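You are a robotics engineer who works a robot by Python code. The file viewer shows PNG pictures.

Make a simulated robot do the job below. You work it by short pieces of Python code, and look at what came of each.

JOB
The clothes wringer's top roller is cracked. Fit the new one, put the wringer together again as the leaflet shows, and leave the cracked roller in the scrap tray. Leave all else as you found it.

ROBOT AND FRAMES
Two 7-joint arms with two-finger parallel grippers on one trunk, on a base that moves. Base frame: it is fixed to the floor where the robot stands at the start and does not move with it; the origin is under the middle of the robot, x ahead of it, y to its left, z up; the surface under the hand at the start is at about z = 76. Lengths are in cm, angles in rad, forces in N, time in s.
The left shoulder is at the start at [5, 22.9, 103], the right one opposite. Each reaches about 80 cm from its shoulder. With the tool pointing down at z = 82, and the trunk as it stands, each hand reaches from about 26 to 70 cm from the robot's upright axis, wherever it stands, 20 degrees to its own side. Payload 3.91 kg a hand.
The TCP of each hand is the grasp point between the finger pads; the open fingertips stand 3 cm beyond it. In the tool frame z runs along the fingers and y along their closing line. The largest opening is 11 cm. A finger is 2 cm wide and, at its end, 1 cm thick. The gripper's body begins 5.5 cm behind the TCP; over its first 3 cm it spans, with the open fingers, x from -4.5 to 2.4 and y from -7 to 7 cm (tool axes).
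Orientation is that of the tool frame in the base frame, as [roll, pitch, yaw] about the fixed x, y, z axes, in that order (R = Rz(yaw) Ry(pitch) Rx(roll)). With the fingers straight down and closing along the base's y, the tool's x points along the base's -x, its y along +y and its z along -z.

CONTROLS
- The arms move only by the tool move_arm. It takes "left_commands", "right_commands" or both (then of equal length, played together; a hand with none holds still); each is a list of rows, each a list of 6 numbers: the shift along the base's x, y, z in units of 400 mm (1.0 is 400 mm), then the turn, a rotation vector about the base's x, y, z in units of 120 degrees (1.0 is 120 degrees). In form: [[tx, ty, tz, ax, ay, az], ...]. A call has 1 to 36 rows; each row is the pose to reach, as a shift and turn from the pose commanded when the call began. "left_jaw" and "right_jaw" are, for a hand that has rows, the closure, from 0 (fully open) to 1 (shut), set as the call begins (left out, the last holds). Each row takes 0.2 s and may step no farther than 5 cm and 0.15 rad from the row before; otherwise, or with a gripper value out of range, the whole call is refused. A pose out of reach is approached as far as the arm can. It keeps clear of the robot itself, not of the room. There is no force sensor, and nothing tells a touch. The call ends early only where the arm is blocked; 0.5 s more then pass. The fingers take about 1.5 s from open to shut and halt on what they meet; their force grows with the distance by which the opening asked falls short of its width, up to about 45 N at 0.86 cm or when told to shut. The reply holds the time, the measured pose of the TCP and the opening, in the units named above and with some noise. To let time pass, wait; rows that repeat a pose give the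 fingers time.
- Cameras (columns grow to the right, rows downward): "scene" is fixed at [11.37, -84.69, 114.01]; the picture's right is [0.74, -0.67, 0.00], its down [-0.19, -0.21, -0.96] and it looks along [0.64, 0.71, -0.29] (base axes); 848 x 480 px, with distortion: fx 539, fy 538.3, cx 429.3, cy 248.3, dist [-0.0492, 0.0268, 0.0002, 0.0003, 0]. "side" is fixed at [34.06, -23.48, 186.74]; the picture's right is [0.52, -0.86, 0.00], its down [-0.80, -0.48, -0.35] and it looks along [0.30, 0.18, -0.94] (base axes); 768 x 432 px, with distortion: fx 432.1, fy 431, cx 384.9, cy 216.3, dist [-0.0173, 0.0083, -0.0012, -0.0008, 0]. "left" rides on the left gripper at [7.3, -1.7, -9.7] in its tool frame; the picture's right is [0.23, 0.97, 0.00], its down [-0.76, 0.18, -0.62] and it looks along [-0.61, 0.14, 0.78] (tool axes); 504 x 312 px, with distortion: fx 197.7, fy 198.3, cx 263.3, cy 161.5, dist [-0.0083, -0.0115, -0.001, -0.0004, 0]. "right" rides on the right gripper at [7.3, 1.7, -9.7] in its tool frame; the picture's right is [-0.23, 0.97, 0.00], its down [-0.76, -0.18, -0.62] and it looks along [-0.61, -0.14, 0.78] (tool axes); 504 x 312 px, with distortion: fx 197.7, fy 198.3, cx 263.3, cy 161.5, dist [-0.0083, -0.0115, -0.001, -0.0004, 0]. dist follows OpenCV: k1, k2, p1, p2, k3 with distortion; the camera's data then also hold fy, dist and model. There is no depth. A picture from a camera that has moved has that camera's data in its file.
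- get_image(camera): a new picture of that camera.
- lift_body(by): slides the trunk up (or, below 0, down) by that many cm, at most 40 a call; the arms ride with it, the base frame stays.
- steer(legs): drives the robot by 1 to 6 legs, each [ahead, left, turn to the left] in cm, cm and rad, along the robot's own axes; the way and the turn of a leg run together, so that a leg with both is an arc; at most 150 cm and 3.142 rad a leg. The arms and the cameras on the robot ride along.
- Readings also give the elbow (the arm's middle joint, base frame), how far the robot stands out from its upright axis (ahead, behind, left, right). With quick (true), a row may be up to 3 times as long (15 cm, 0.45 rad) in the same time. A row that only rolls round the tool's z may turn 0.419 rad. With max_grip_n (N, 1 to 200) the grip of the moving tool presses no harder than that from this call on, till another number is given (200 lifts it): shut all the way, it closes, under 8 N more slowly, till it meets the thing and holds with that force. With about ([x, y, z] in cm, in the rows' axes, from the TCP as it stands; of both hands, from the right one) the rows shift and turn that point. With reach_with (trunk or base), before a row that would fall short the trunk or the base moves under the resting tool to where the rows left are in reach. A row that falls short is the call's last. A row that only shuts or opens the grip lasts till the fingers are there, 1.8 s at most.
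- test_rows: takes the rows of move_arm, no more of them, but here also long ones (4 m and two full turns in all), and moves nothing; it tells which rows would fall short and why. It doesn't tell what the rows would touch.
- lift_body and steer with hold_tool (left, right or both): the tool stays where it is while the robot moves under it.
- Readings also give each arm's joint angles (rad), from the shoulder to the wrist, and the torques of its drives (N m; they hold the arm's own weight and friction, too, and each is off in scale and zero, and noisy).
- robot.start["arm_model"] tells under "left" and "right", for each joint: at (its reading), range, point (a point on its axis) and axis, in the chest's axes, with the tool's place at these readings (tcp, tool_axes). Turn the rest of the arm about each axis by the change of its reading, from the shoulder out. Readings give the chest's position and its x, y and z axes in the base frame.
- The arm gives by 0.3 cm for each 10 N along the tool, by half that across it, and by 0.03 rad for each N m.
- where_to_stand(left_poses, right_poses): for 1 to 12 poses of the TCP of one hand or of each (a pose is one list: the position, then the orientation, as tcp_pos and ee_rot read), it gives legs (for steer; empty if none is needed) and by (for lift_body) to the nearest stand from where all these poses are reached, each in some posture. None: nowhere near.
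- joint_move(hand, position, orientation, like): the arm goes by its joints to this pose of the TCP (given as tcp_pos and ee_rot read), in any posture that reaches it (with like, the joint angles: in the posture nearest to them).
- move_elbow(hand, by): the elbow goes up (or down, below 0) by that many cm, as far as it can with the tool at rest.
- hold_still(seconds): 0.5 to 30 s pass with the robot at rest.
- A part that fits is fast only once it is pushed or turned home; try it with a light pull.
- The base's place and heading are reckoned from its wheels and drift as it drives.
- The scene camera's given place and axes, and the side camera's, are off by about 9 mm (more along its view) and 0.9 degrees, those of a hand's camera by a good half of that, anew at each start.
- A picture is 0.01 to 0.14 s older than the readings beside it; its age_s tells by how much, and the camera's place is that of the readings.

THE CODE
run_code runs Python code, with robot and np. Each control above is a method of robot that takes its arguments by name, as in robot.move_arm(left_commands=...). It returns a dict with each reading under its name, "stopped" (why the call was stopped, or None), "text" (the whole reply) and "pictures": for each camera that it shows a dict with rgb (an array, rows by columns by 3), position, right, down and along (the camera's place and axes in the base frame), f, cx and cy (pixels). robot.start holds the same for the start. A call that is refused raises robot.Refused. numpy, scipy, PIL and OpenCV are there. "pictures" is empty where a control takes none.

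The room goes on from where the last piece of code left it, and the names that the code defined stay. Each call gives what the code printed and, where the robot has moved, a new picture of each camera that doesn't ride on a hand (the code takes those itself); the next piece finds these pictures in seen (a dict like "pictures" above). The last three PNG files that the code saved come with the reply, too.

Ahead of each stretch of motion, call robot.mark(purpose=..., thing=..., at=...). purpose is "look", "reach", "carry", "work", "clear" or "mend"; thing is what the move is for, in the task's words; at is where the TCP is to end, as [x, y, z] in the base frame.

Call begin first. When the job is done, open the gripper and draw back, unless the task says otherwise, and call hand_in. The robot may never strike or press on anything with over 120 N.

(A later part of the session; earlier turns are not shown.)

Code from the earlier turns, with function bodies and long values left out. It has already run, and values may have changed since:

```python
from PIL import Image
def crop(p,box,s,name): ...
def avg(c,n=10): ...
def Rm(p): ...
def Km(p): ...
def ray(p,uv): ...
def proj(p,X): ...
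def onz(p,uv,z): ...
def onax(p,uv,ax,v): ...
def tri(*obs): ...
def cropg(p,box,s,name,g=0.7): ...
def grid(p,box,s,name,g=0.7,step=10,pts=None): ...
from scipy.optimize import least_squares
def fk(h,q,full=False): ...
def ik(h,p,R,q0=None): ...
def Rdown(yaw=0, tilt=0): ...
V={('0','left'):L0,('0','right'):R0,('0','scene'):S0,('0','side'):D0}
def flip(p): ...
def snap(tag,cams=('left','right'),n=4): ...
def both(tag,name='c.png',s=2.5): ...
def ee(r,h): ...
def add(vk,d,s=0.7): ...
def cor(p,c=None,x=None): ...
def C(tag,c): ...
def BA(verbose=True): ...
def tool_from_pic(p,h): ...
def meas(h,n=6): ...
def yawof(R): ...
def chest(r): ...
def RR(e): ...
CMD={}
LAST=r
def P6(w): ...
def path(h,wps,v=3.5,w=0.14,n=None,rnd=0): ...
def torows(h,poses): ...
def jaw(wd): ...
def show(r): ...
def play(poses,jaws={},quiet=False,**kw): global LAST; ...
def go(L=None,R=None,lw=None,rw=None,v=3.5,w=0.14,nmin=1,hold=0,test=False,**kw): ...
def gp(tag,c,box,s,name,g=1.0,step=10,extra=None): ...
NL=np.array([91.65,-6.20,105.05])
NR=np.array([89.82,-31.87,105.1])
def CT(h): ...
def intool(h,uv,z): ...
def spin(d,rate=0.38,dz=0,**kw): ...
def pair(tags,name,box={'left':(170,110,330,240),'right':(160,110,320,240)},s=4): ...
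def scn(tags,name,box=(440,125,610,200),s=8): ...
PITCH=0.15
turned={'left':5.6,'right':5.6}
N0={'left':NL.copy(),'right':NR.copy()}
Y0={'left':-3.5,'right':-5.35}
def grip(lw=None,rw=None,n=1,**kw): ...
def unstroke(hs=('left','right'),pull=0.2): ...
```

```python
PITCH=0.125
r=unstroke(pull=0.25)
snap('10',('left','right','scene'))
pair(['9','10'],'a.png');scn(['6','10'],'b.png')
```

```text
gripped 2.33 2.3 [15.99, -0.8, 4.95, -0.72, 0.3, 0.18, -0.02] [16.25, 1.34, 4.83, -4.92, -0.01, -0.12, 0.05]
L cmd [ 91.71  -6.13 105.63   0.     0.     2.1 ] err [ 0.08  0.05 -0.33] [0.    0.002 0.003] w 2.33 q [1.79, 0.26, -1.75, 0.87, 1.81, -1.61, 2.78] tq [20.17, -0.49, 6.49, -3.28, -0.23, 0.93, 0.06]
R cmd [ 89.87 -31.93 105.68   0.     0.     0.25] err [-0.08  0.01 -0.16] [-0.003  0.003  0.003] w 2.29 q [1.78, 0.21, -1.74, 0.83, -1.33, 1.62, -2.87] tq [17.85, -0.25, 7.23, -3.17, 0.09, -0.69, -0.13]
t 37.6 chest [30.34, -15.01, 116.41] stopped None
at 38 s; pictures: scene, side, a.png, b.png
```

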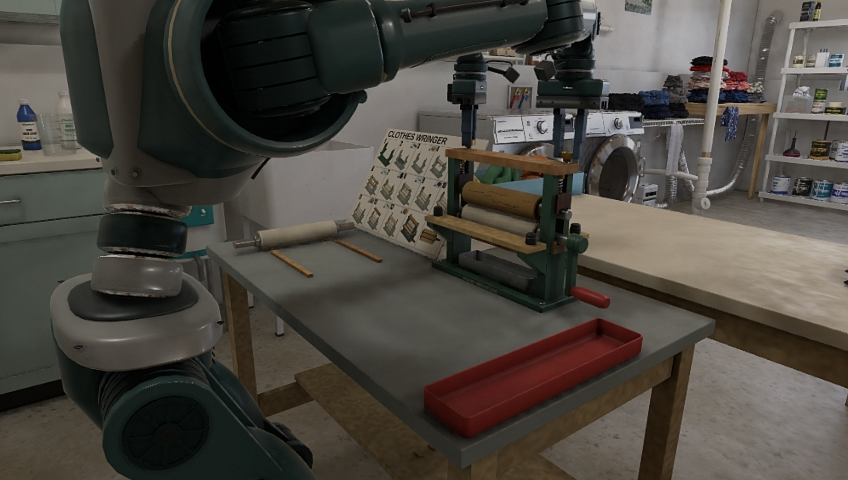

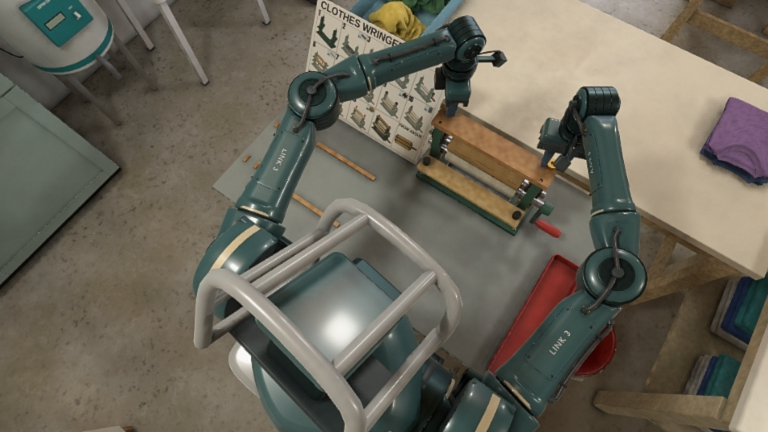

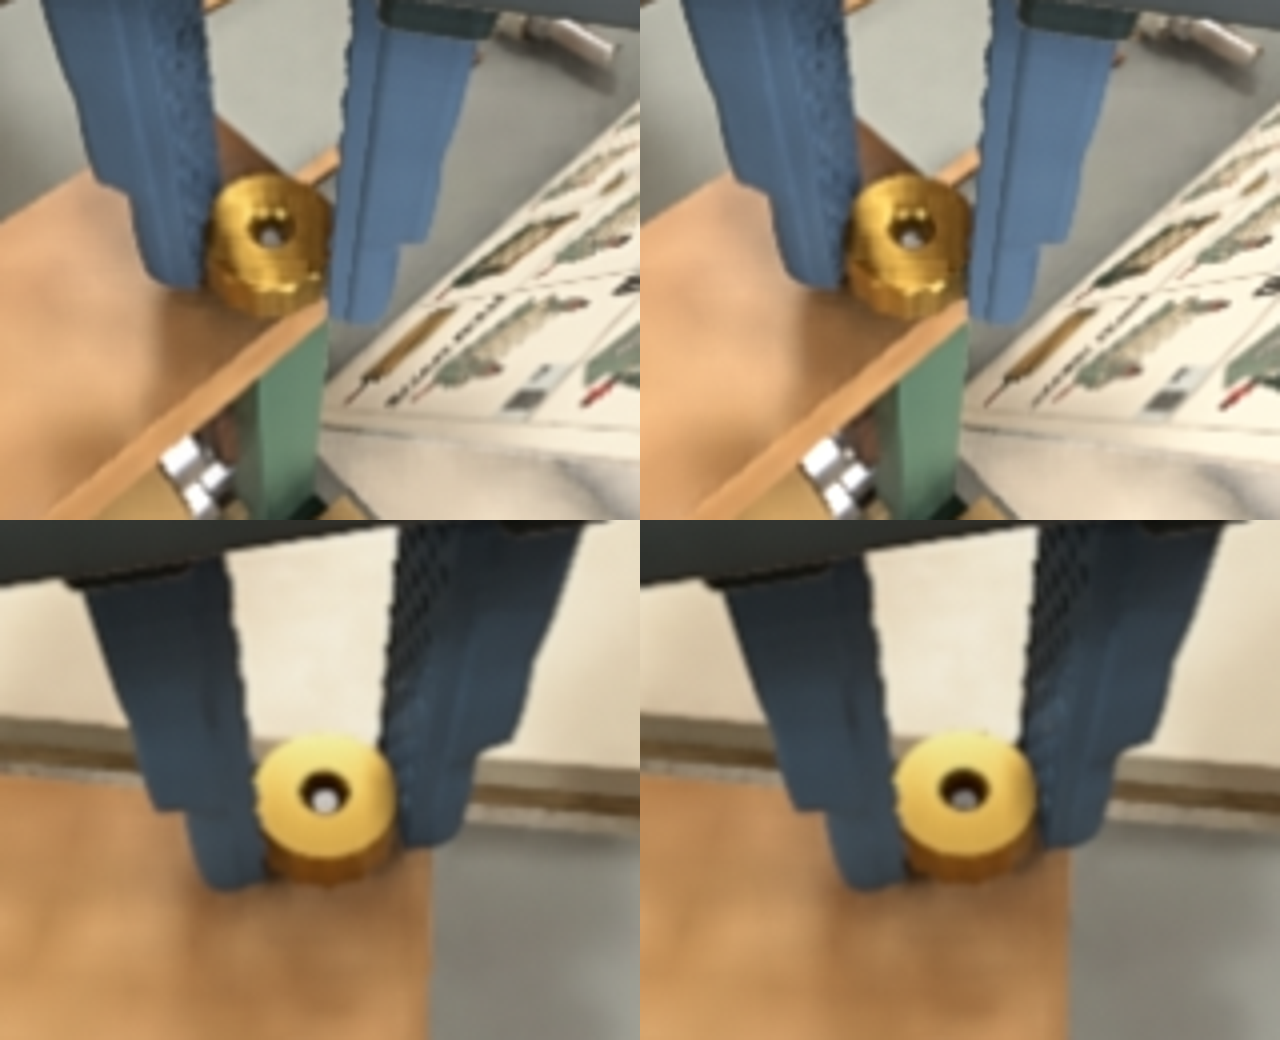

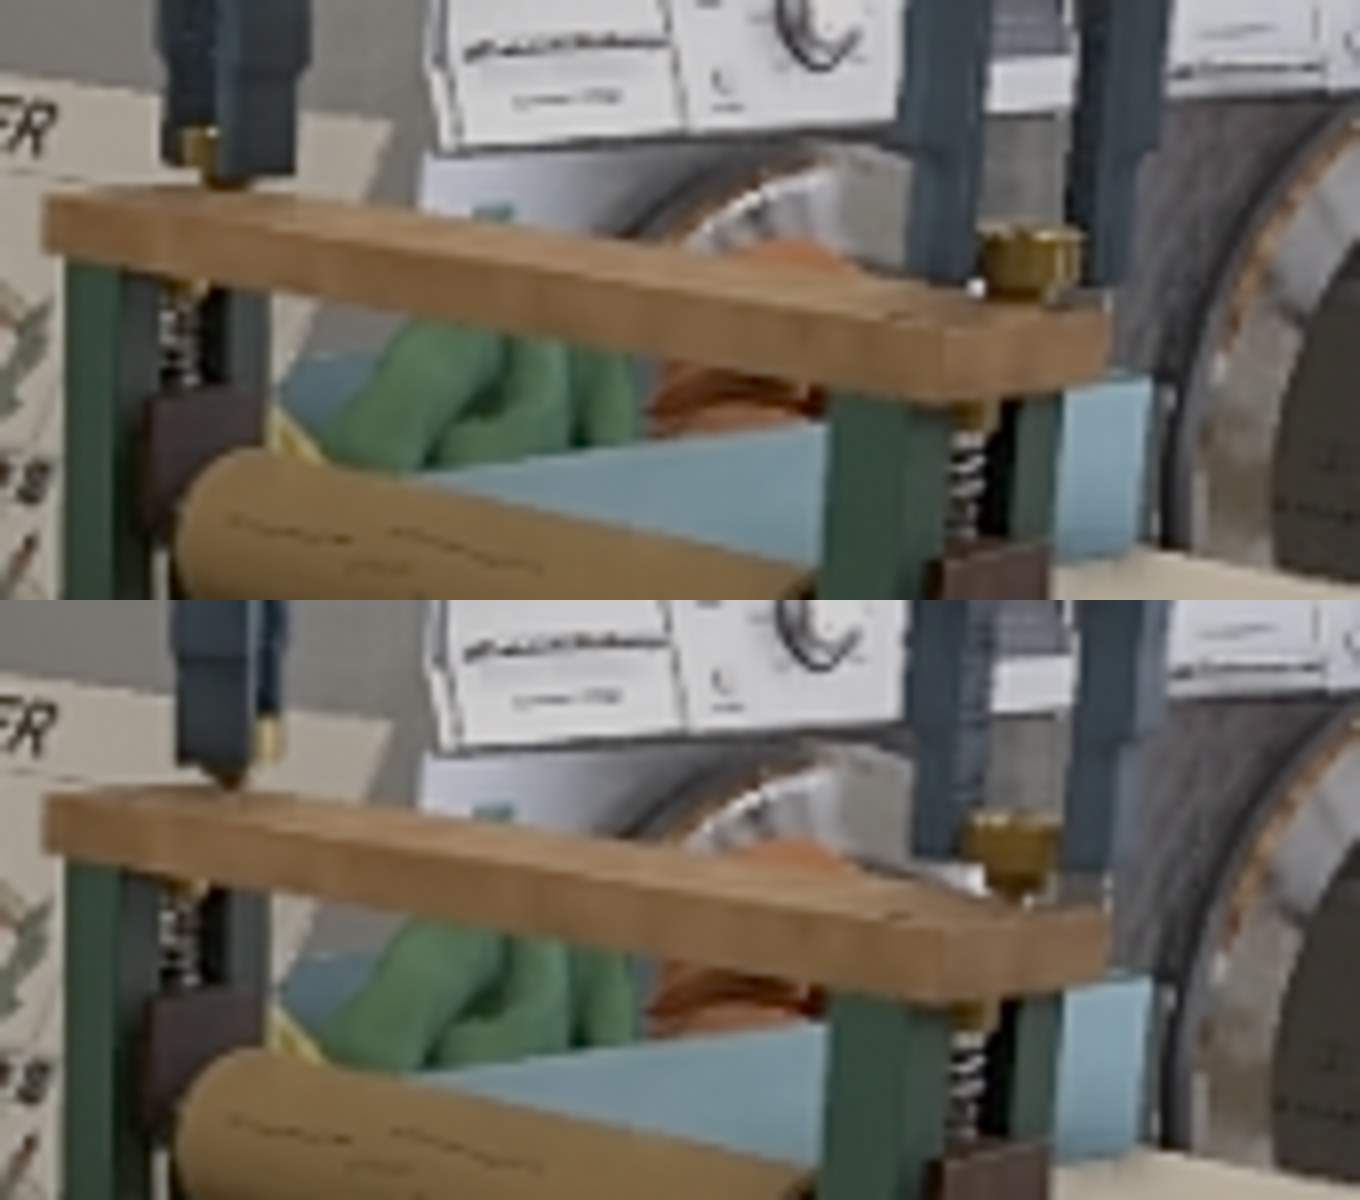

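```python
from scipy import ndimage as ndi
def shift(a,b,box,rng=4):
    A=a['rgb'].astype(float).mean(2);B=b['rgb'].astype(float).mean(2)
    yy,xx=np.mgrid[box[1]:box[3],box[0]:box[2]];T=A[yy,xx];T=(T-T.mean())/T.std()
    Bs=ndi.spline_filter(B)
    def f(d):
        w=ndi.map_coordinates(Bs,[yy+d[1],xx+d[0]],prefilter=False);return (((w-w.mean())/w.std())-T).ravel()
    best=min(([0,dy] for dy in np.arange(-rng,rng+.1,.5)),key=lambda d:(f(d)**2).sum())
    return least_squares(f,np.array(best)+.01,diff_step=None).x
BX={'left':(448,80,474,108),'right':(545,80,600,113)};SC={'left':.215,'right':.172}
def rise(t0,t1): return {h:round(-shift(V[t0,'scene'],V[t1,'scene'],BX[h])[1]*SC[h],3) for h in BX}
print(rise('8','9'),rise('9','10'))
r=unstroke(pull=0.25)
snap('11',('left','right','scene'));print(rise('10','11'))
pair(['10','11'],'a.png');scn(['6','11'],'b.png')
```

```text
{'left': np.float64(0.102), 'right': np.float64(0.167)} {'left': np.float64(0.12), 'right': np.float64(0.087)}
gripped 2.36 2.35 [16.04, -0.76, 4.55, -0.73, 0.14, 0.09, 0.03] [15.86, 1.18, 4.89, -4.83, 0.05, -0.01, -0.05]
L cmd [ 91.71  -6.13 105.75   0.     0.     2.1 ] err [ 0.16 -0.05 -0.25] [0.004 0.004 0.003] w 2.29 q [1.77, 0.27, -1.73, 0.88, 1.78, -1.62, 2.78] tq [19.84, -1.48, 6.91, -2.03, 0.3, 0.49, -0.05]
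R cmd [ 89.87 -31.93 105.8    0.     0.     0.25] err [ 0.1  -0.15 -0.26] [-0.002  0.004  0.005] w 2.29 q [1.76, 0.22, -1.71, 0.83, -1.37, 1.63, -2.87] tq [18.87, 0.66, 7.07, -2.94, -0.03, -0.51, -0.11]
t 46.0 chest [30.2, -15.14, 117.02] stopped None
{'left': np.float64(0.043), 'right': np.float64(0.075)}
at 46 s; pictures: scene, side, a.png, b.png
```

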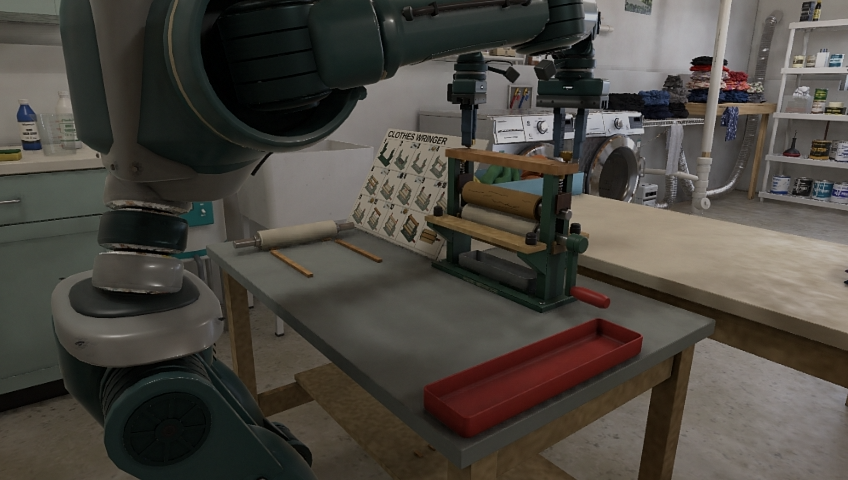

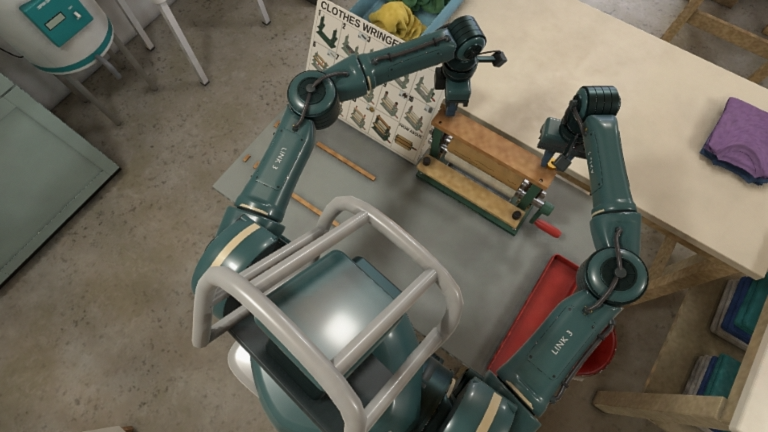

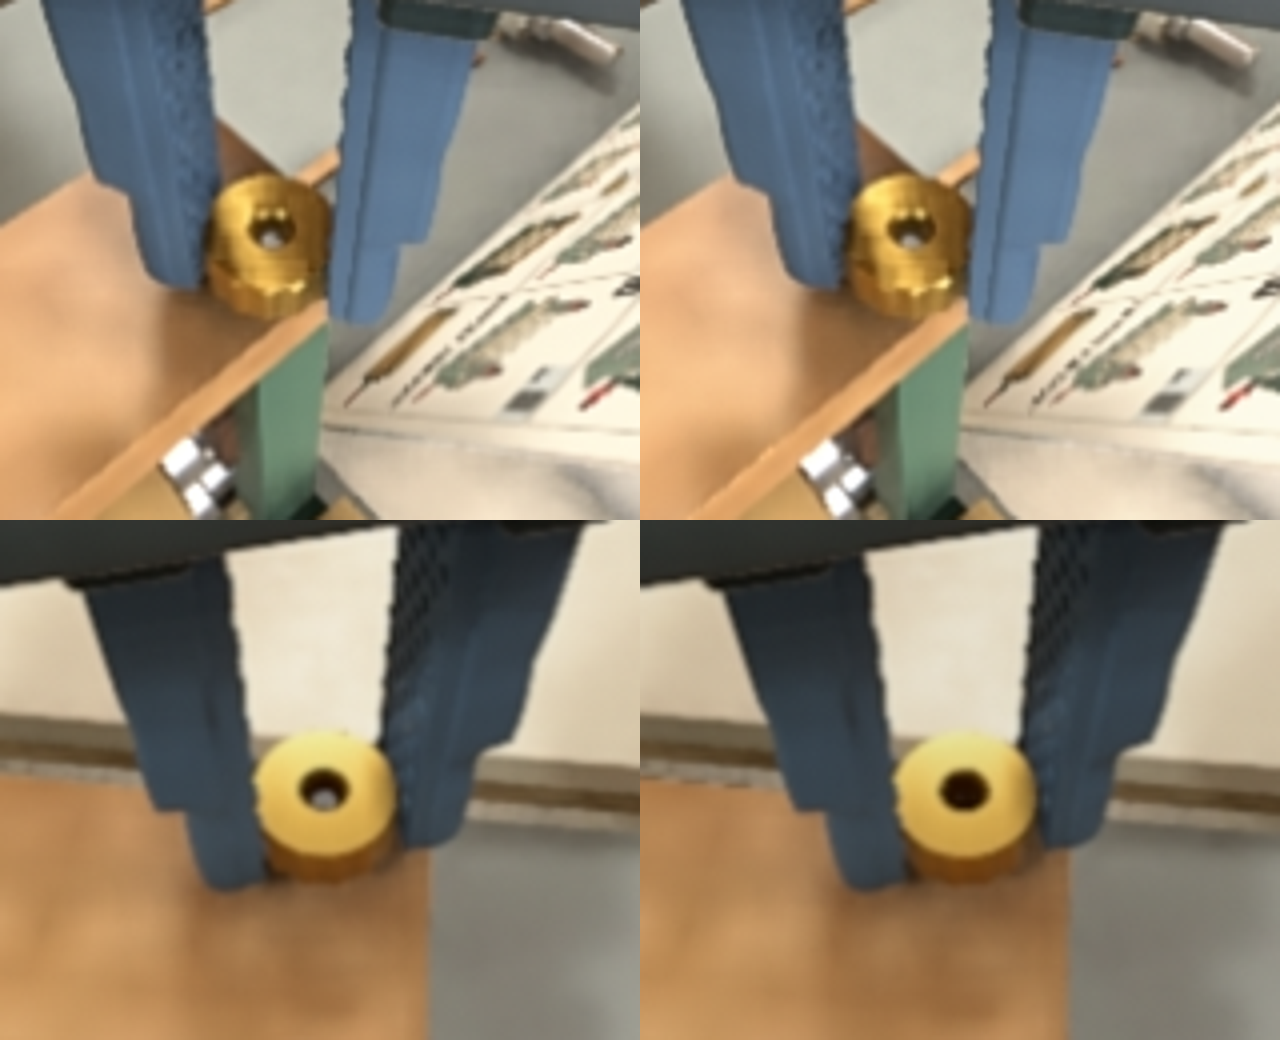

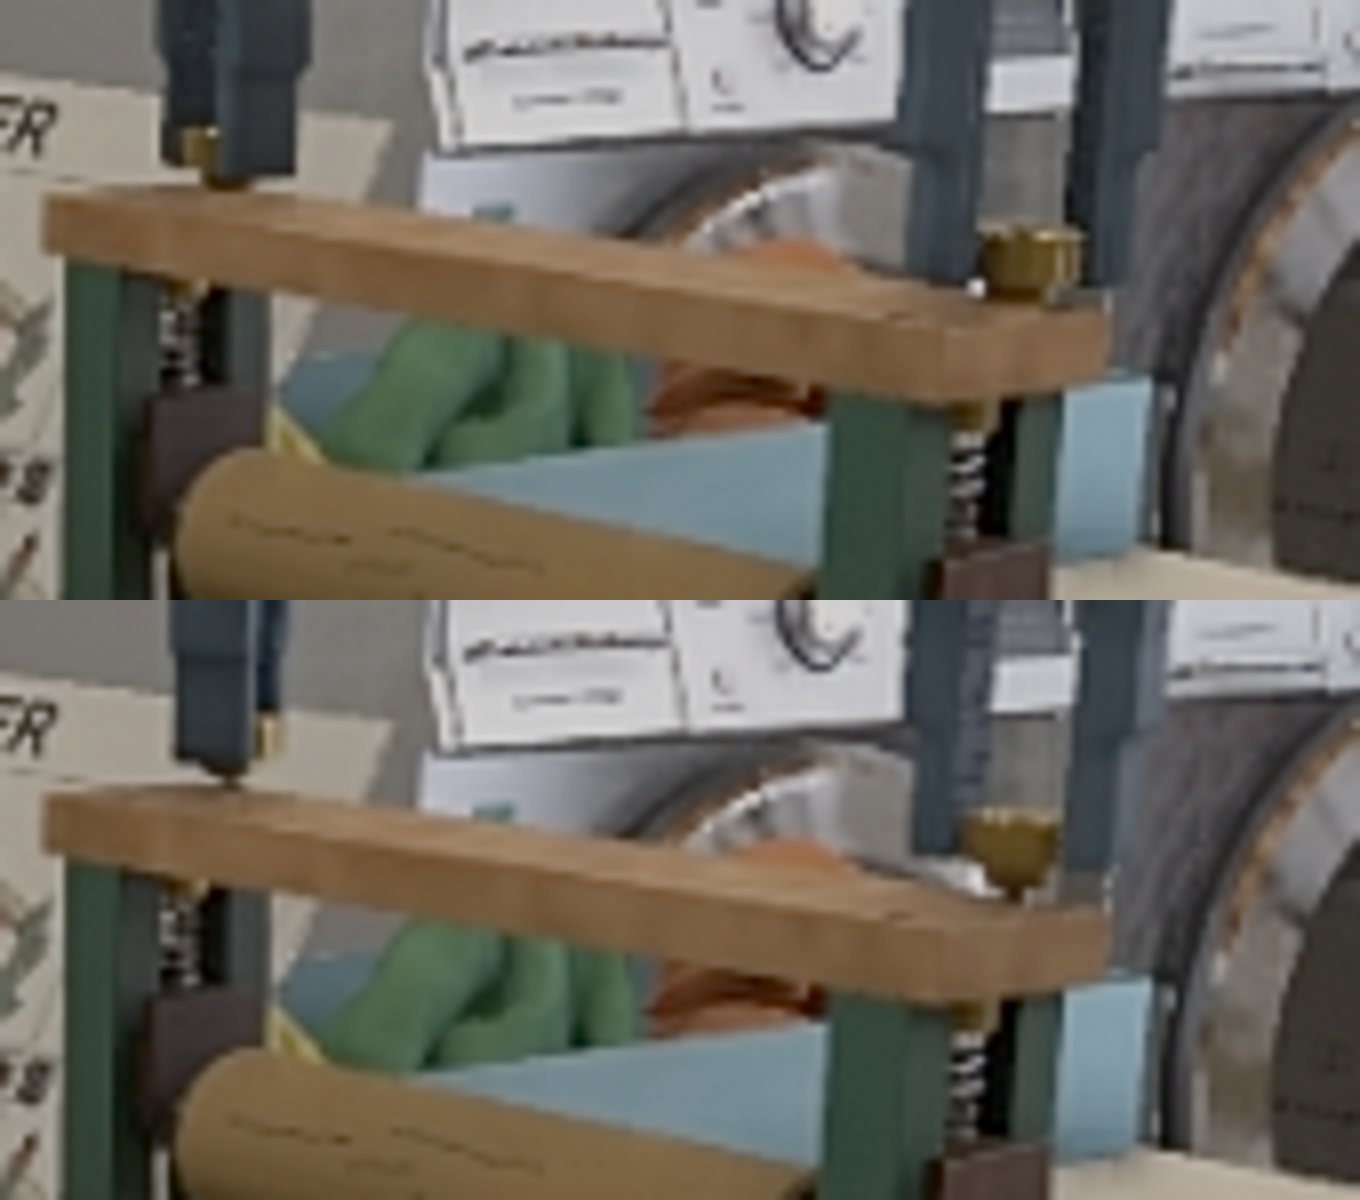

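```python
PITCH=0.107;k=11
for i in range(3):
    r=unstroke(pull=0.27);k+=1
    snap(str(k),('left','right','scene'));rs=rise(str(k-1),str(k));print(k,turned,rs)
    if max(rs.values())>0.19 or r['stopped'] or r['left_joint torques'][0]<17.3 or r['right_joint torques'][0]<17.0: break
pair([str(k-1),str(k)],'a.png');scn(['6',str(k)],'b.png')
```

```text
gripped 2.38 2.32 [16.26, -0.26, 4.67, -0.92, -0.08, 0.24, -0.01] [16.72, -0.27, 5.12, -5.0, 0.21, -0.06, 0.03]
L cmd [ 91.71  -6.13 105.8    0.     0.     2.1 ] err [ 0.09  0.03 -0.09] [-0.001 -0.001  0.002] w 2.3 q [1.78, 0.27, -1.72, 0.88, 1.78, -1.62, 2.78] tq [15.9, 0.27, 4.6, -1.52, -0.03, 0.22, 0.03]
R cmd [ 89.87 -31.93 105.85   0.     0.     0.25] err [0.03 0.   0.09] [ 0.    -0.003  0.002] w 2.31 q [1.78, 0.22, -1.72, 0.84, -1.35, 1.63, -2.86] tq [16.29, 0.08, 5.62, -2.29, 0.27, 0.15, 0.08]
t 55.8 chest [30.1, -15.14, 116.78] stopped None
12 {'left': 28.0, 'right': 28.0} {'left': np.float64(0.341), 'right': np.float64(0.409)}
at 56 s; pictures: scene, side, a.png, b.png
```

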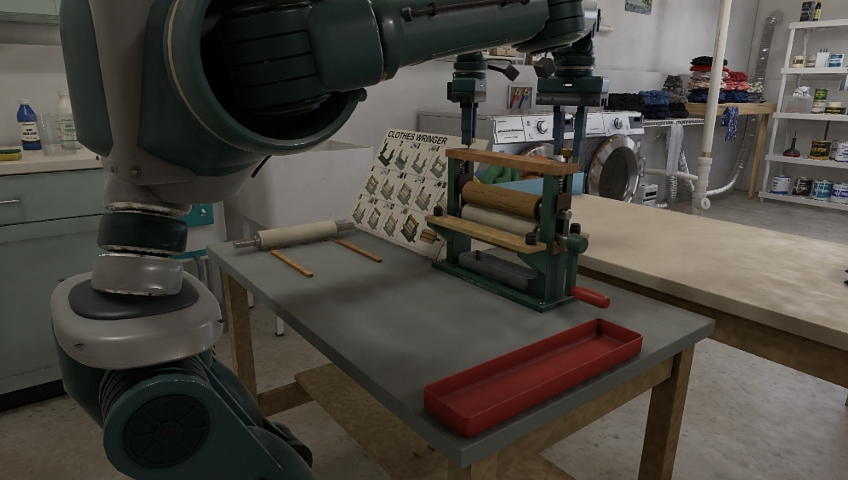

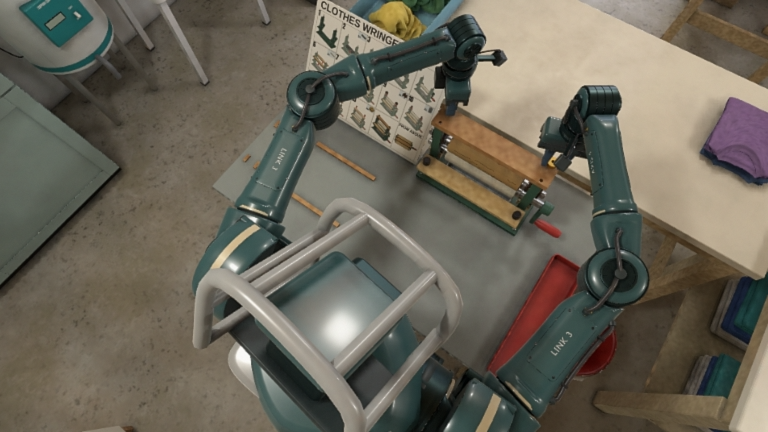

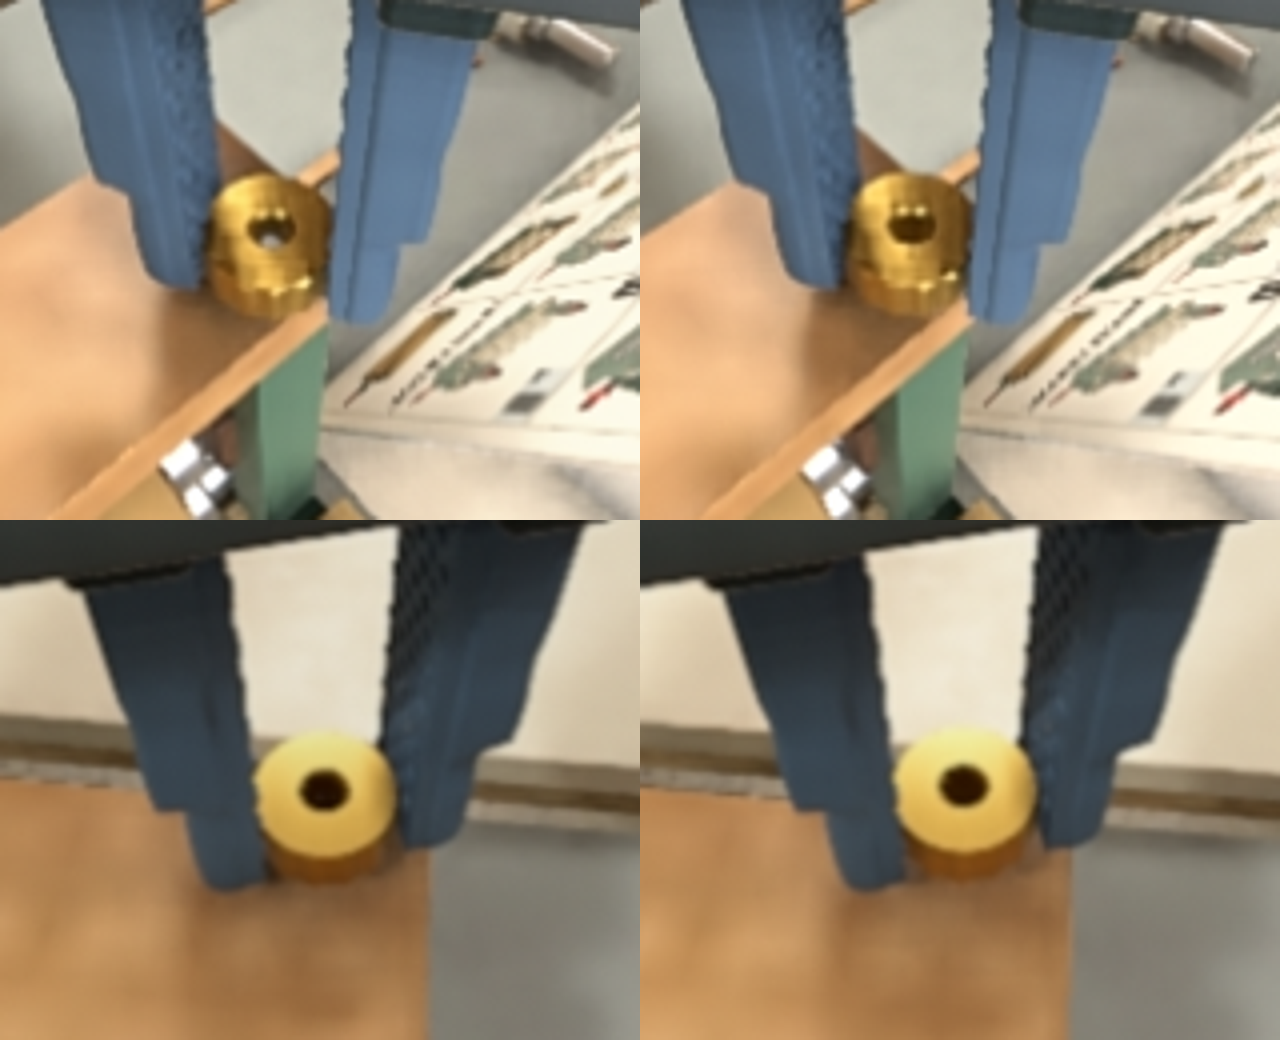

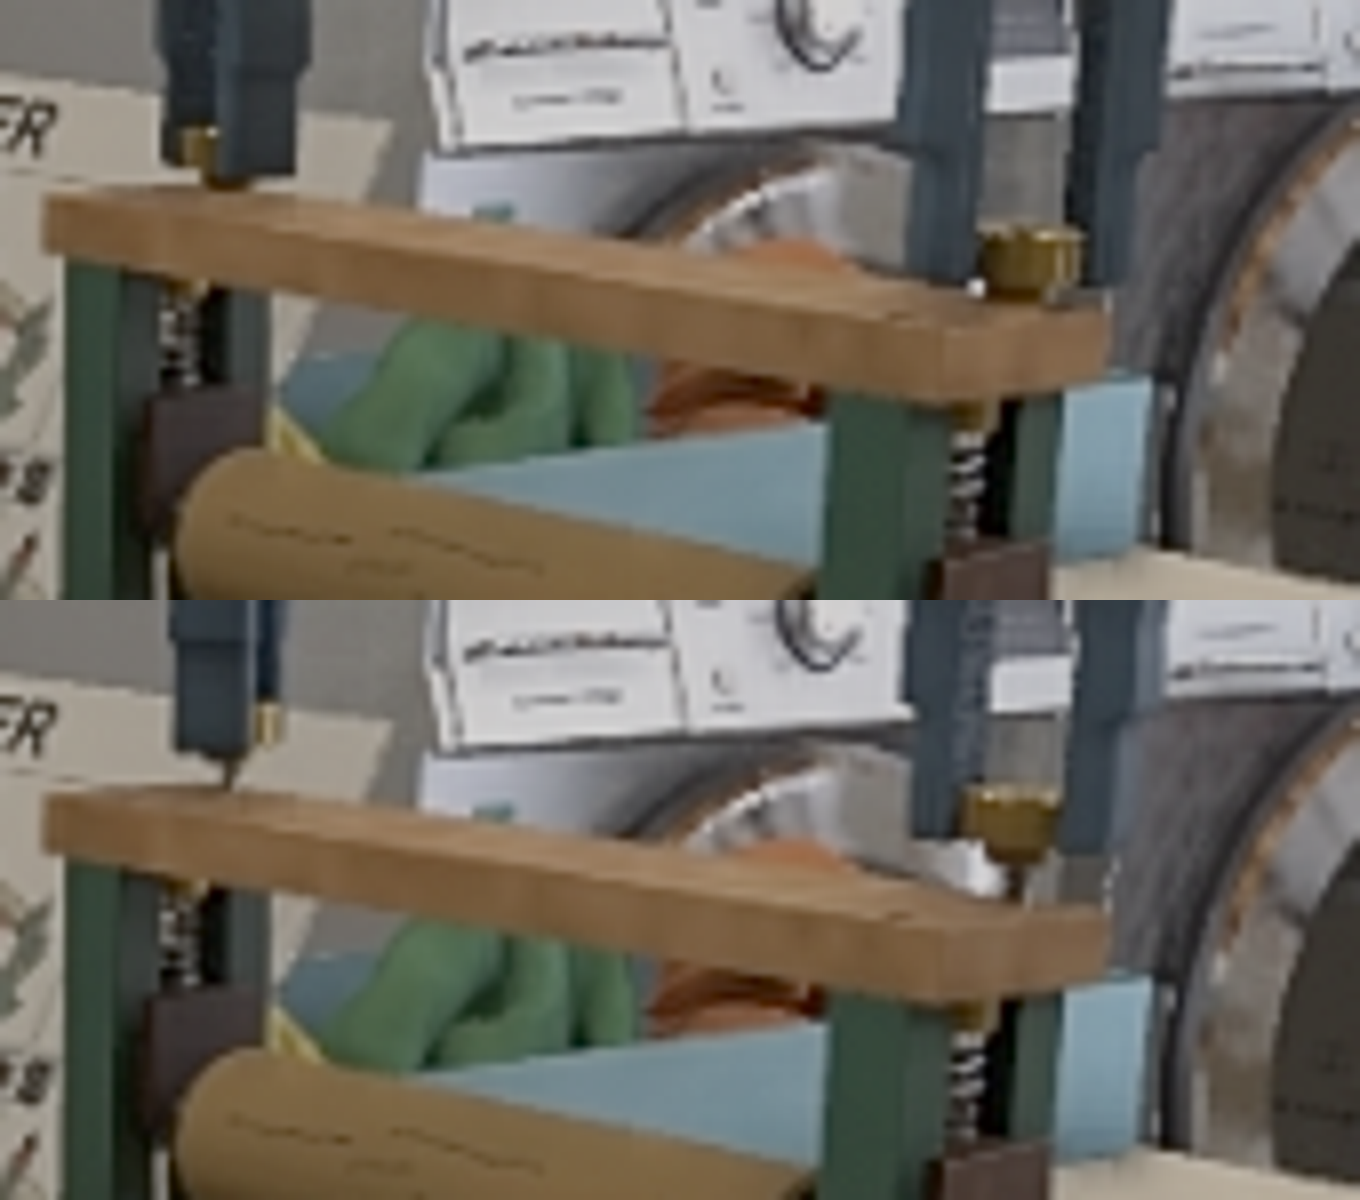

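```python
def sm(h,wps,rad=4):
    pts=[CMD[h]]+[P6(x) for x in wps];out=[]
    for a,b,c in zip(pts[:-2],pts[1:-1],pts[2:]):
        la=np.linalg.norm((b-a)[:3]);lc=np.linalg.norm((c-b)[:3])
        p=b+(a-b)*min(.5,rad/max(la,1e-6));q=b+(c-b)*min(.5,rad/max(lc,1e-6))
        for t in np.linspace(0,1,6): out.append((1-t)**2*p+2*t*(1-t)*b+t*t*q)
    return out+[pts[-1]]
FREE={h:CMD[h].copy() for h in CMD};KFREE='12'
TN={'left':np.array([64,-2.0,79.35,0.5]),'right':np.array([62,-35.0,79.4,-0.08])}
robot.mark(purpose='carry',thing='thumb nuts to the table',at=[62,-35,79.4])
r=go(L=[[*CMD['left'][:2],107.6,2.1]],R=[[*CMD['right'][:2],107.65,0.25]],v=0.7)
snap('13',('left','right','scene'))
A=dict(L=sm('left',[[87,-5.5,109,1.8],[76,-4,105,1.1],[*TN['left'][:2],90,0.5],[*TN['left'][:2],80.3,0.5]]),R=sm('right',[[85,-32.5,109,.2],[74,-33.5,105,0.05],[*TN['right'][:2],90,-.08],[*TN['right'][:2],80.3,-.08]]))
go(**A,test=True)
pair(['12','13'],'a.png');scn(['13'],'b.png',box=(440,105,610,200))
```

```text
L cmd [ 91.71  -6.13 107.6    0.     0.     2.1 ] err [ 0.08  0.14 -0.08] [-0.    -0.003 -0.   ] w 2.3 q [1.82, 0.26, -1.74, 0.85, 1.82, -1.64, 2.76] tq [16.17, -0.3, 4.57, -1.94, 0.05, 0.14, -0.01]
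R cmd [ 89.87 -31.93 107.65   0.     0.     0.25] err [-0.04  0.02  0.02] [ 0.    -0.003 -0.   ] w 2.31 q [1.8, 0.2, -1.71, 0.8, -1.34, 1.66, -2.88] tq [16.13, 0.4, 5.39, -2.34, 0.13, 0.07, 0.02]
t 57.6 chest [30.1, -15.15, 116.76] stopped None
17 every row is in reach
at 58 s; pictures: scene, side, a.png, b.png
```

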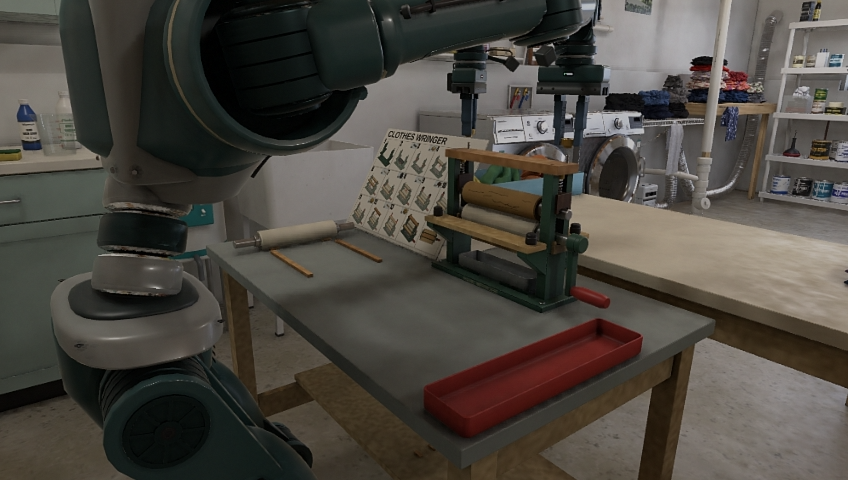

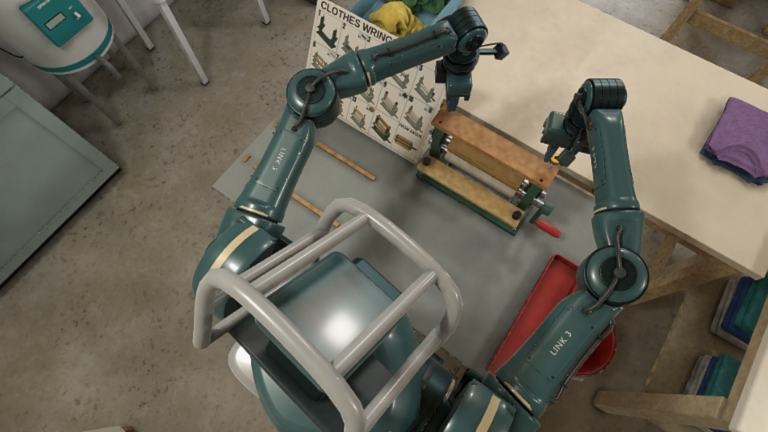

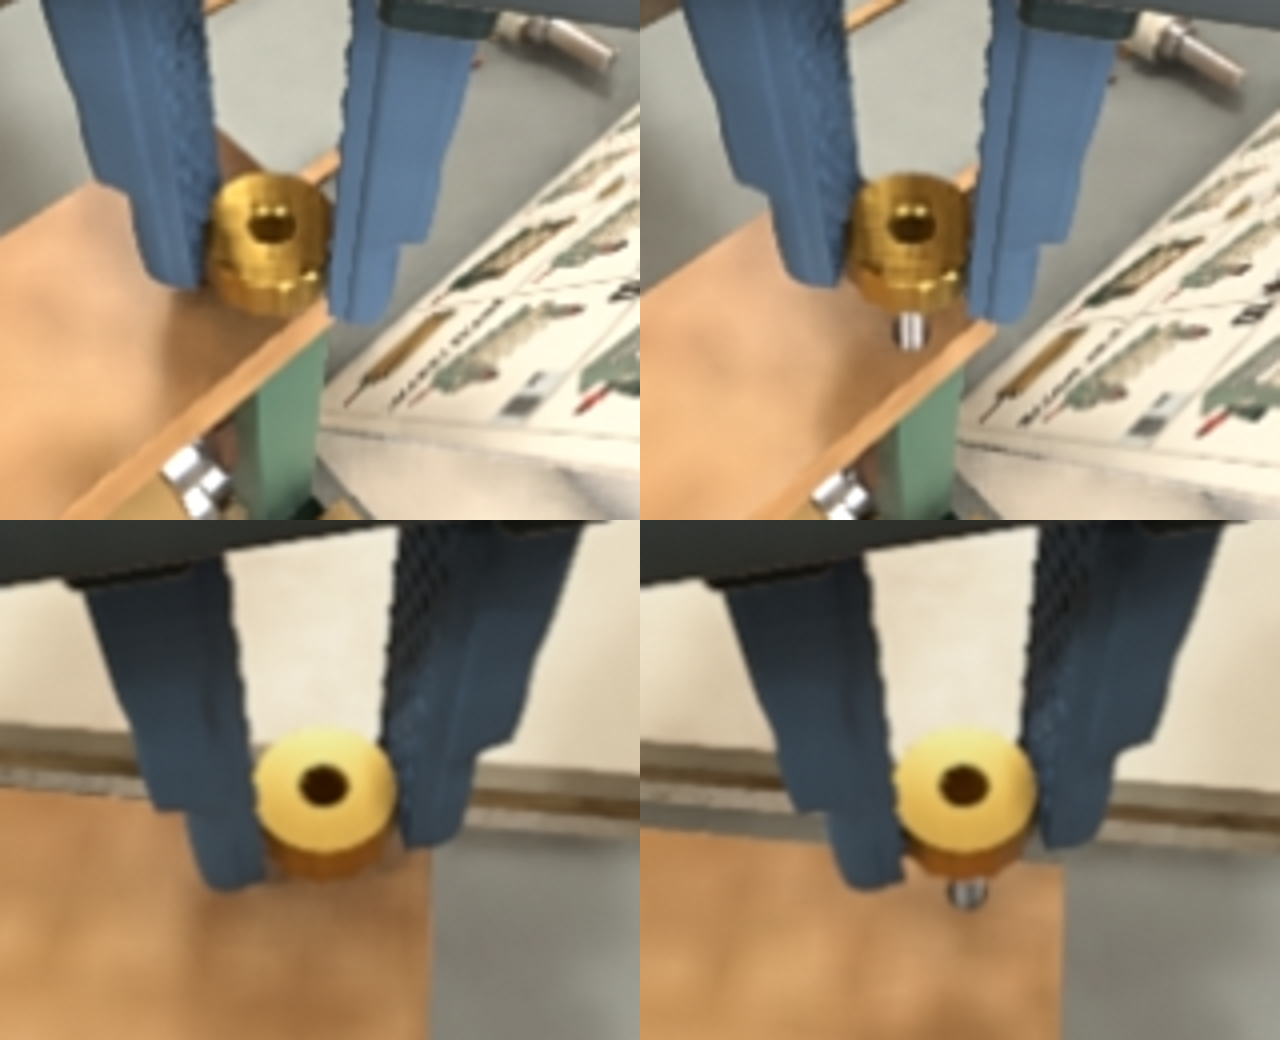

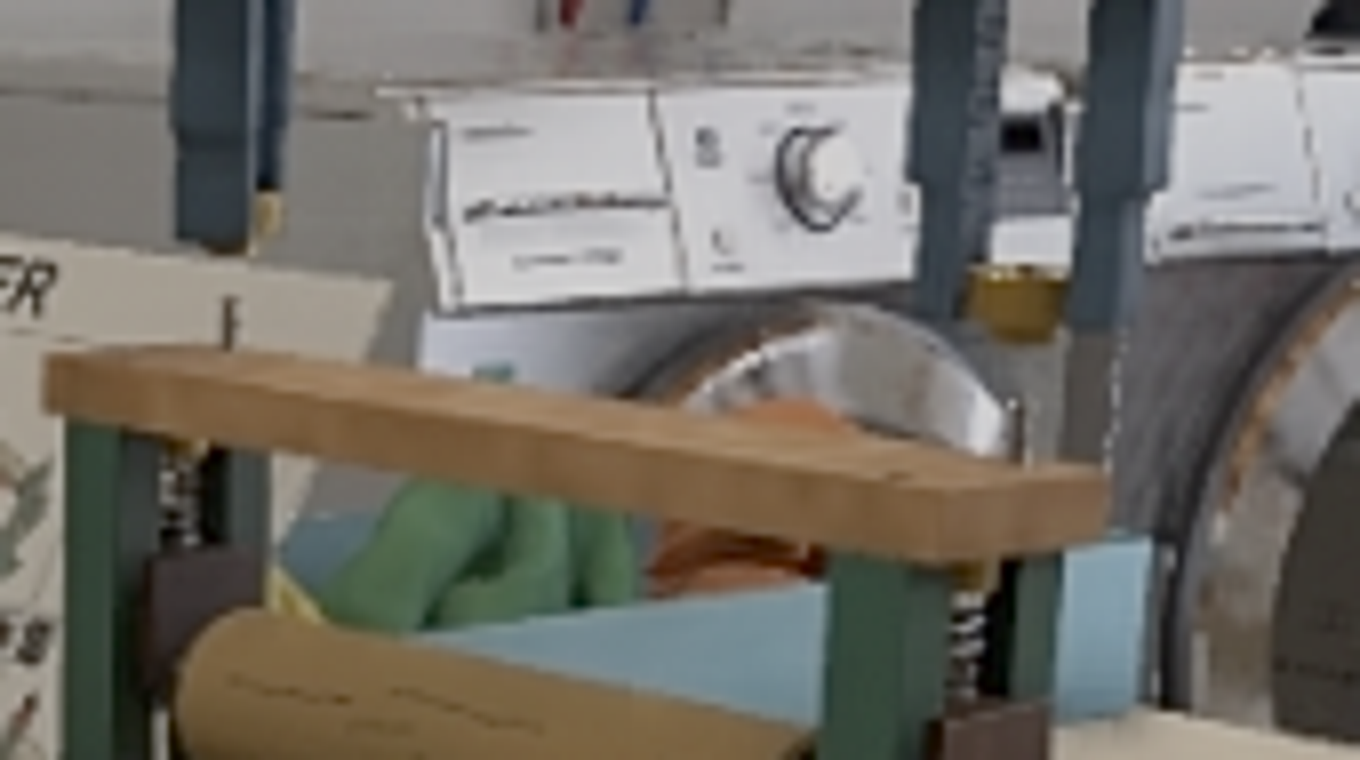

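```python
r=go(**A)
r=go(L=[TN['left']],R=[TN['right']],v=0.5)
snap('14',('left','right','scene'))
pair(['13','14'],'a.png');scn(['14'],'b.png',box=(300,240,500,380),s=6)
```

```text
L cmd [64.  -2.  80.3  0.   0.   0.5] err [0.14 0.09 0.03] [0.001 0.004 0.001] w 2.3 q [1.37, 0.76, -1.99, 2.1, 1.14, -1.18, 2.04] tq [10.07, 0.66, 5.13, 1.85, 0.14, 0.06, 0.01]
R cmd [ 6.20e+01 -3.50e+01  8.03e+01  0.00e+00  0.00e+00 -8.00e-02] err [0.02 0.13 0.02] [-0.001  0.001 -0.001] w 2.31 q [1.44, 0.78, -2.07, 2.1, -1.97, 1.12, -1.7] tq [10.15, -0.19, 6.45, 1.05, 0.2, 0.09, -0.01]
t 62.0 chest [30.2, -15.08, 116.95] stopped None
L cmd [64.   -2.   79.35  0.    0.    0.5 ] err [0.09 0.06 0.07] [0.001 0.004 0.001] w 2.3 q [1.36, 0.74, -2.01, 2.08, 1.13, -1.16, 2.05] tq [10.3, 0.67, 4.8, 1.97, 0.16, 0.09, -0.03]
R cmd [ 62.   -35.    79.4    0.     0.    -0.08] err [0.04 0.02 0.1 ] [-0.001  0.001 -0.001] w 2.31 q [1.42, 0.77, -2.08, 2.08, -2.0, 1.11, -1.7] tq [9.66, 1.26, 5.92, 1.6, 0.21, 0.06, -0.01]
t 63.1 chest [30.2, -15.08, 116.98] stopped None
at 63 s; pictures: scene, side, a.png, b.png
```

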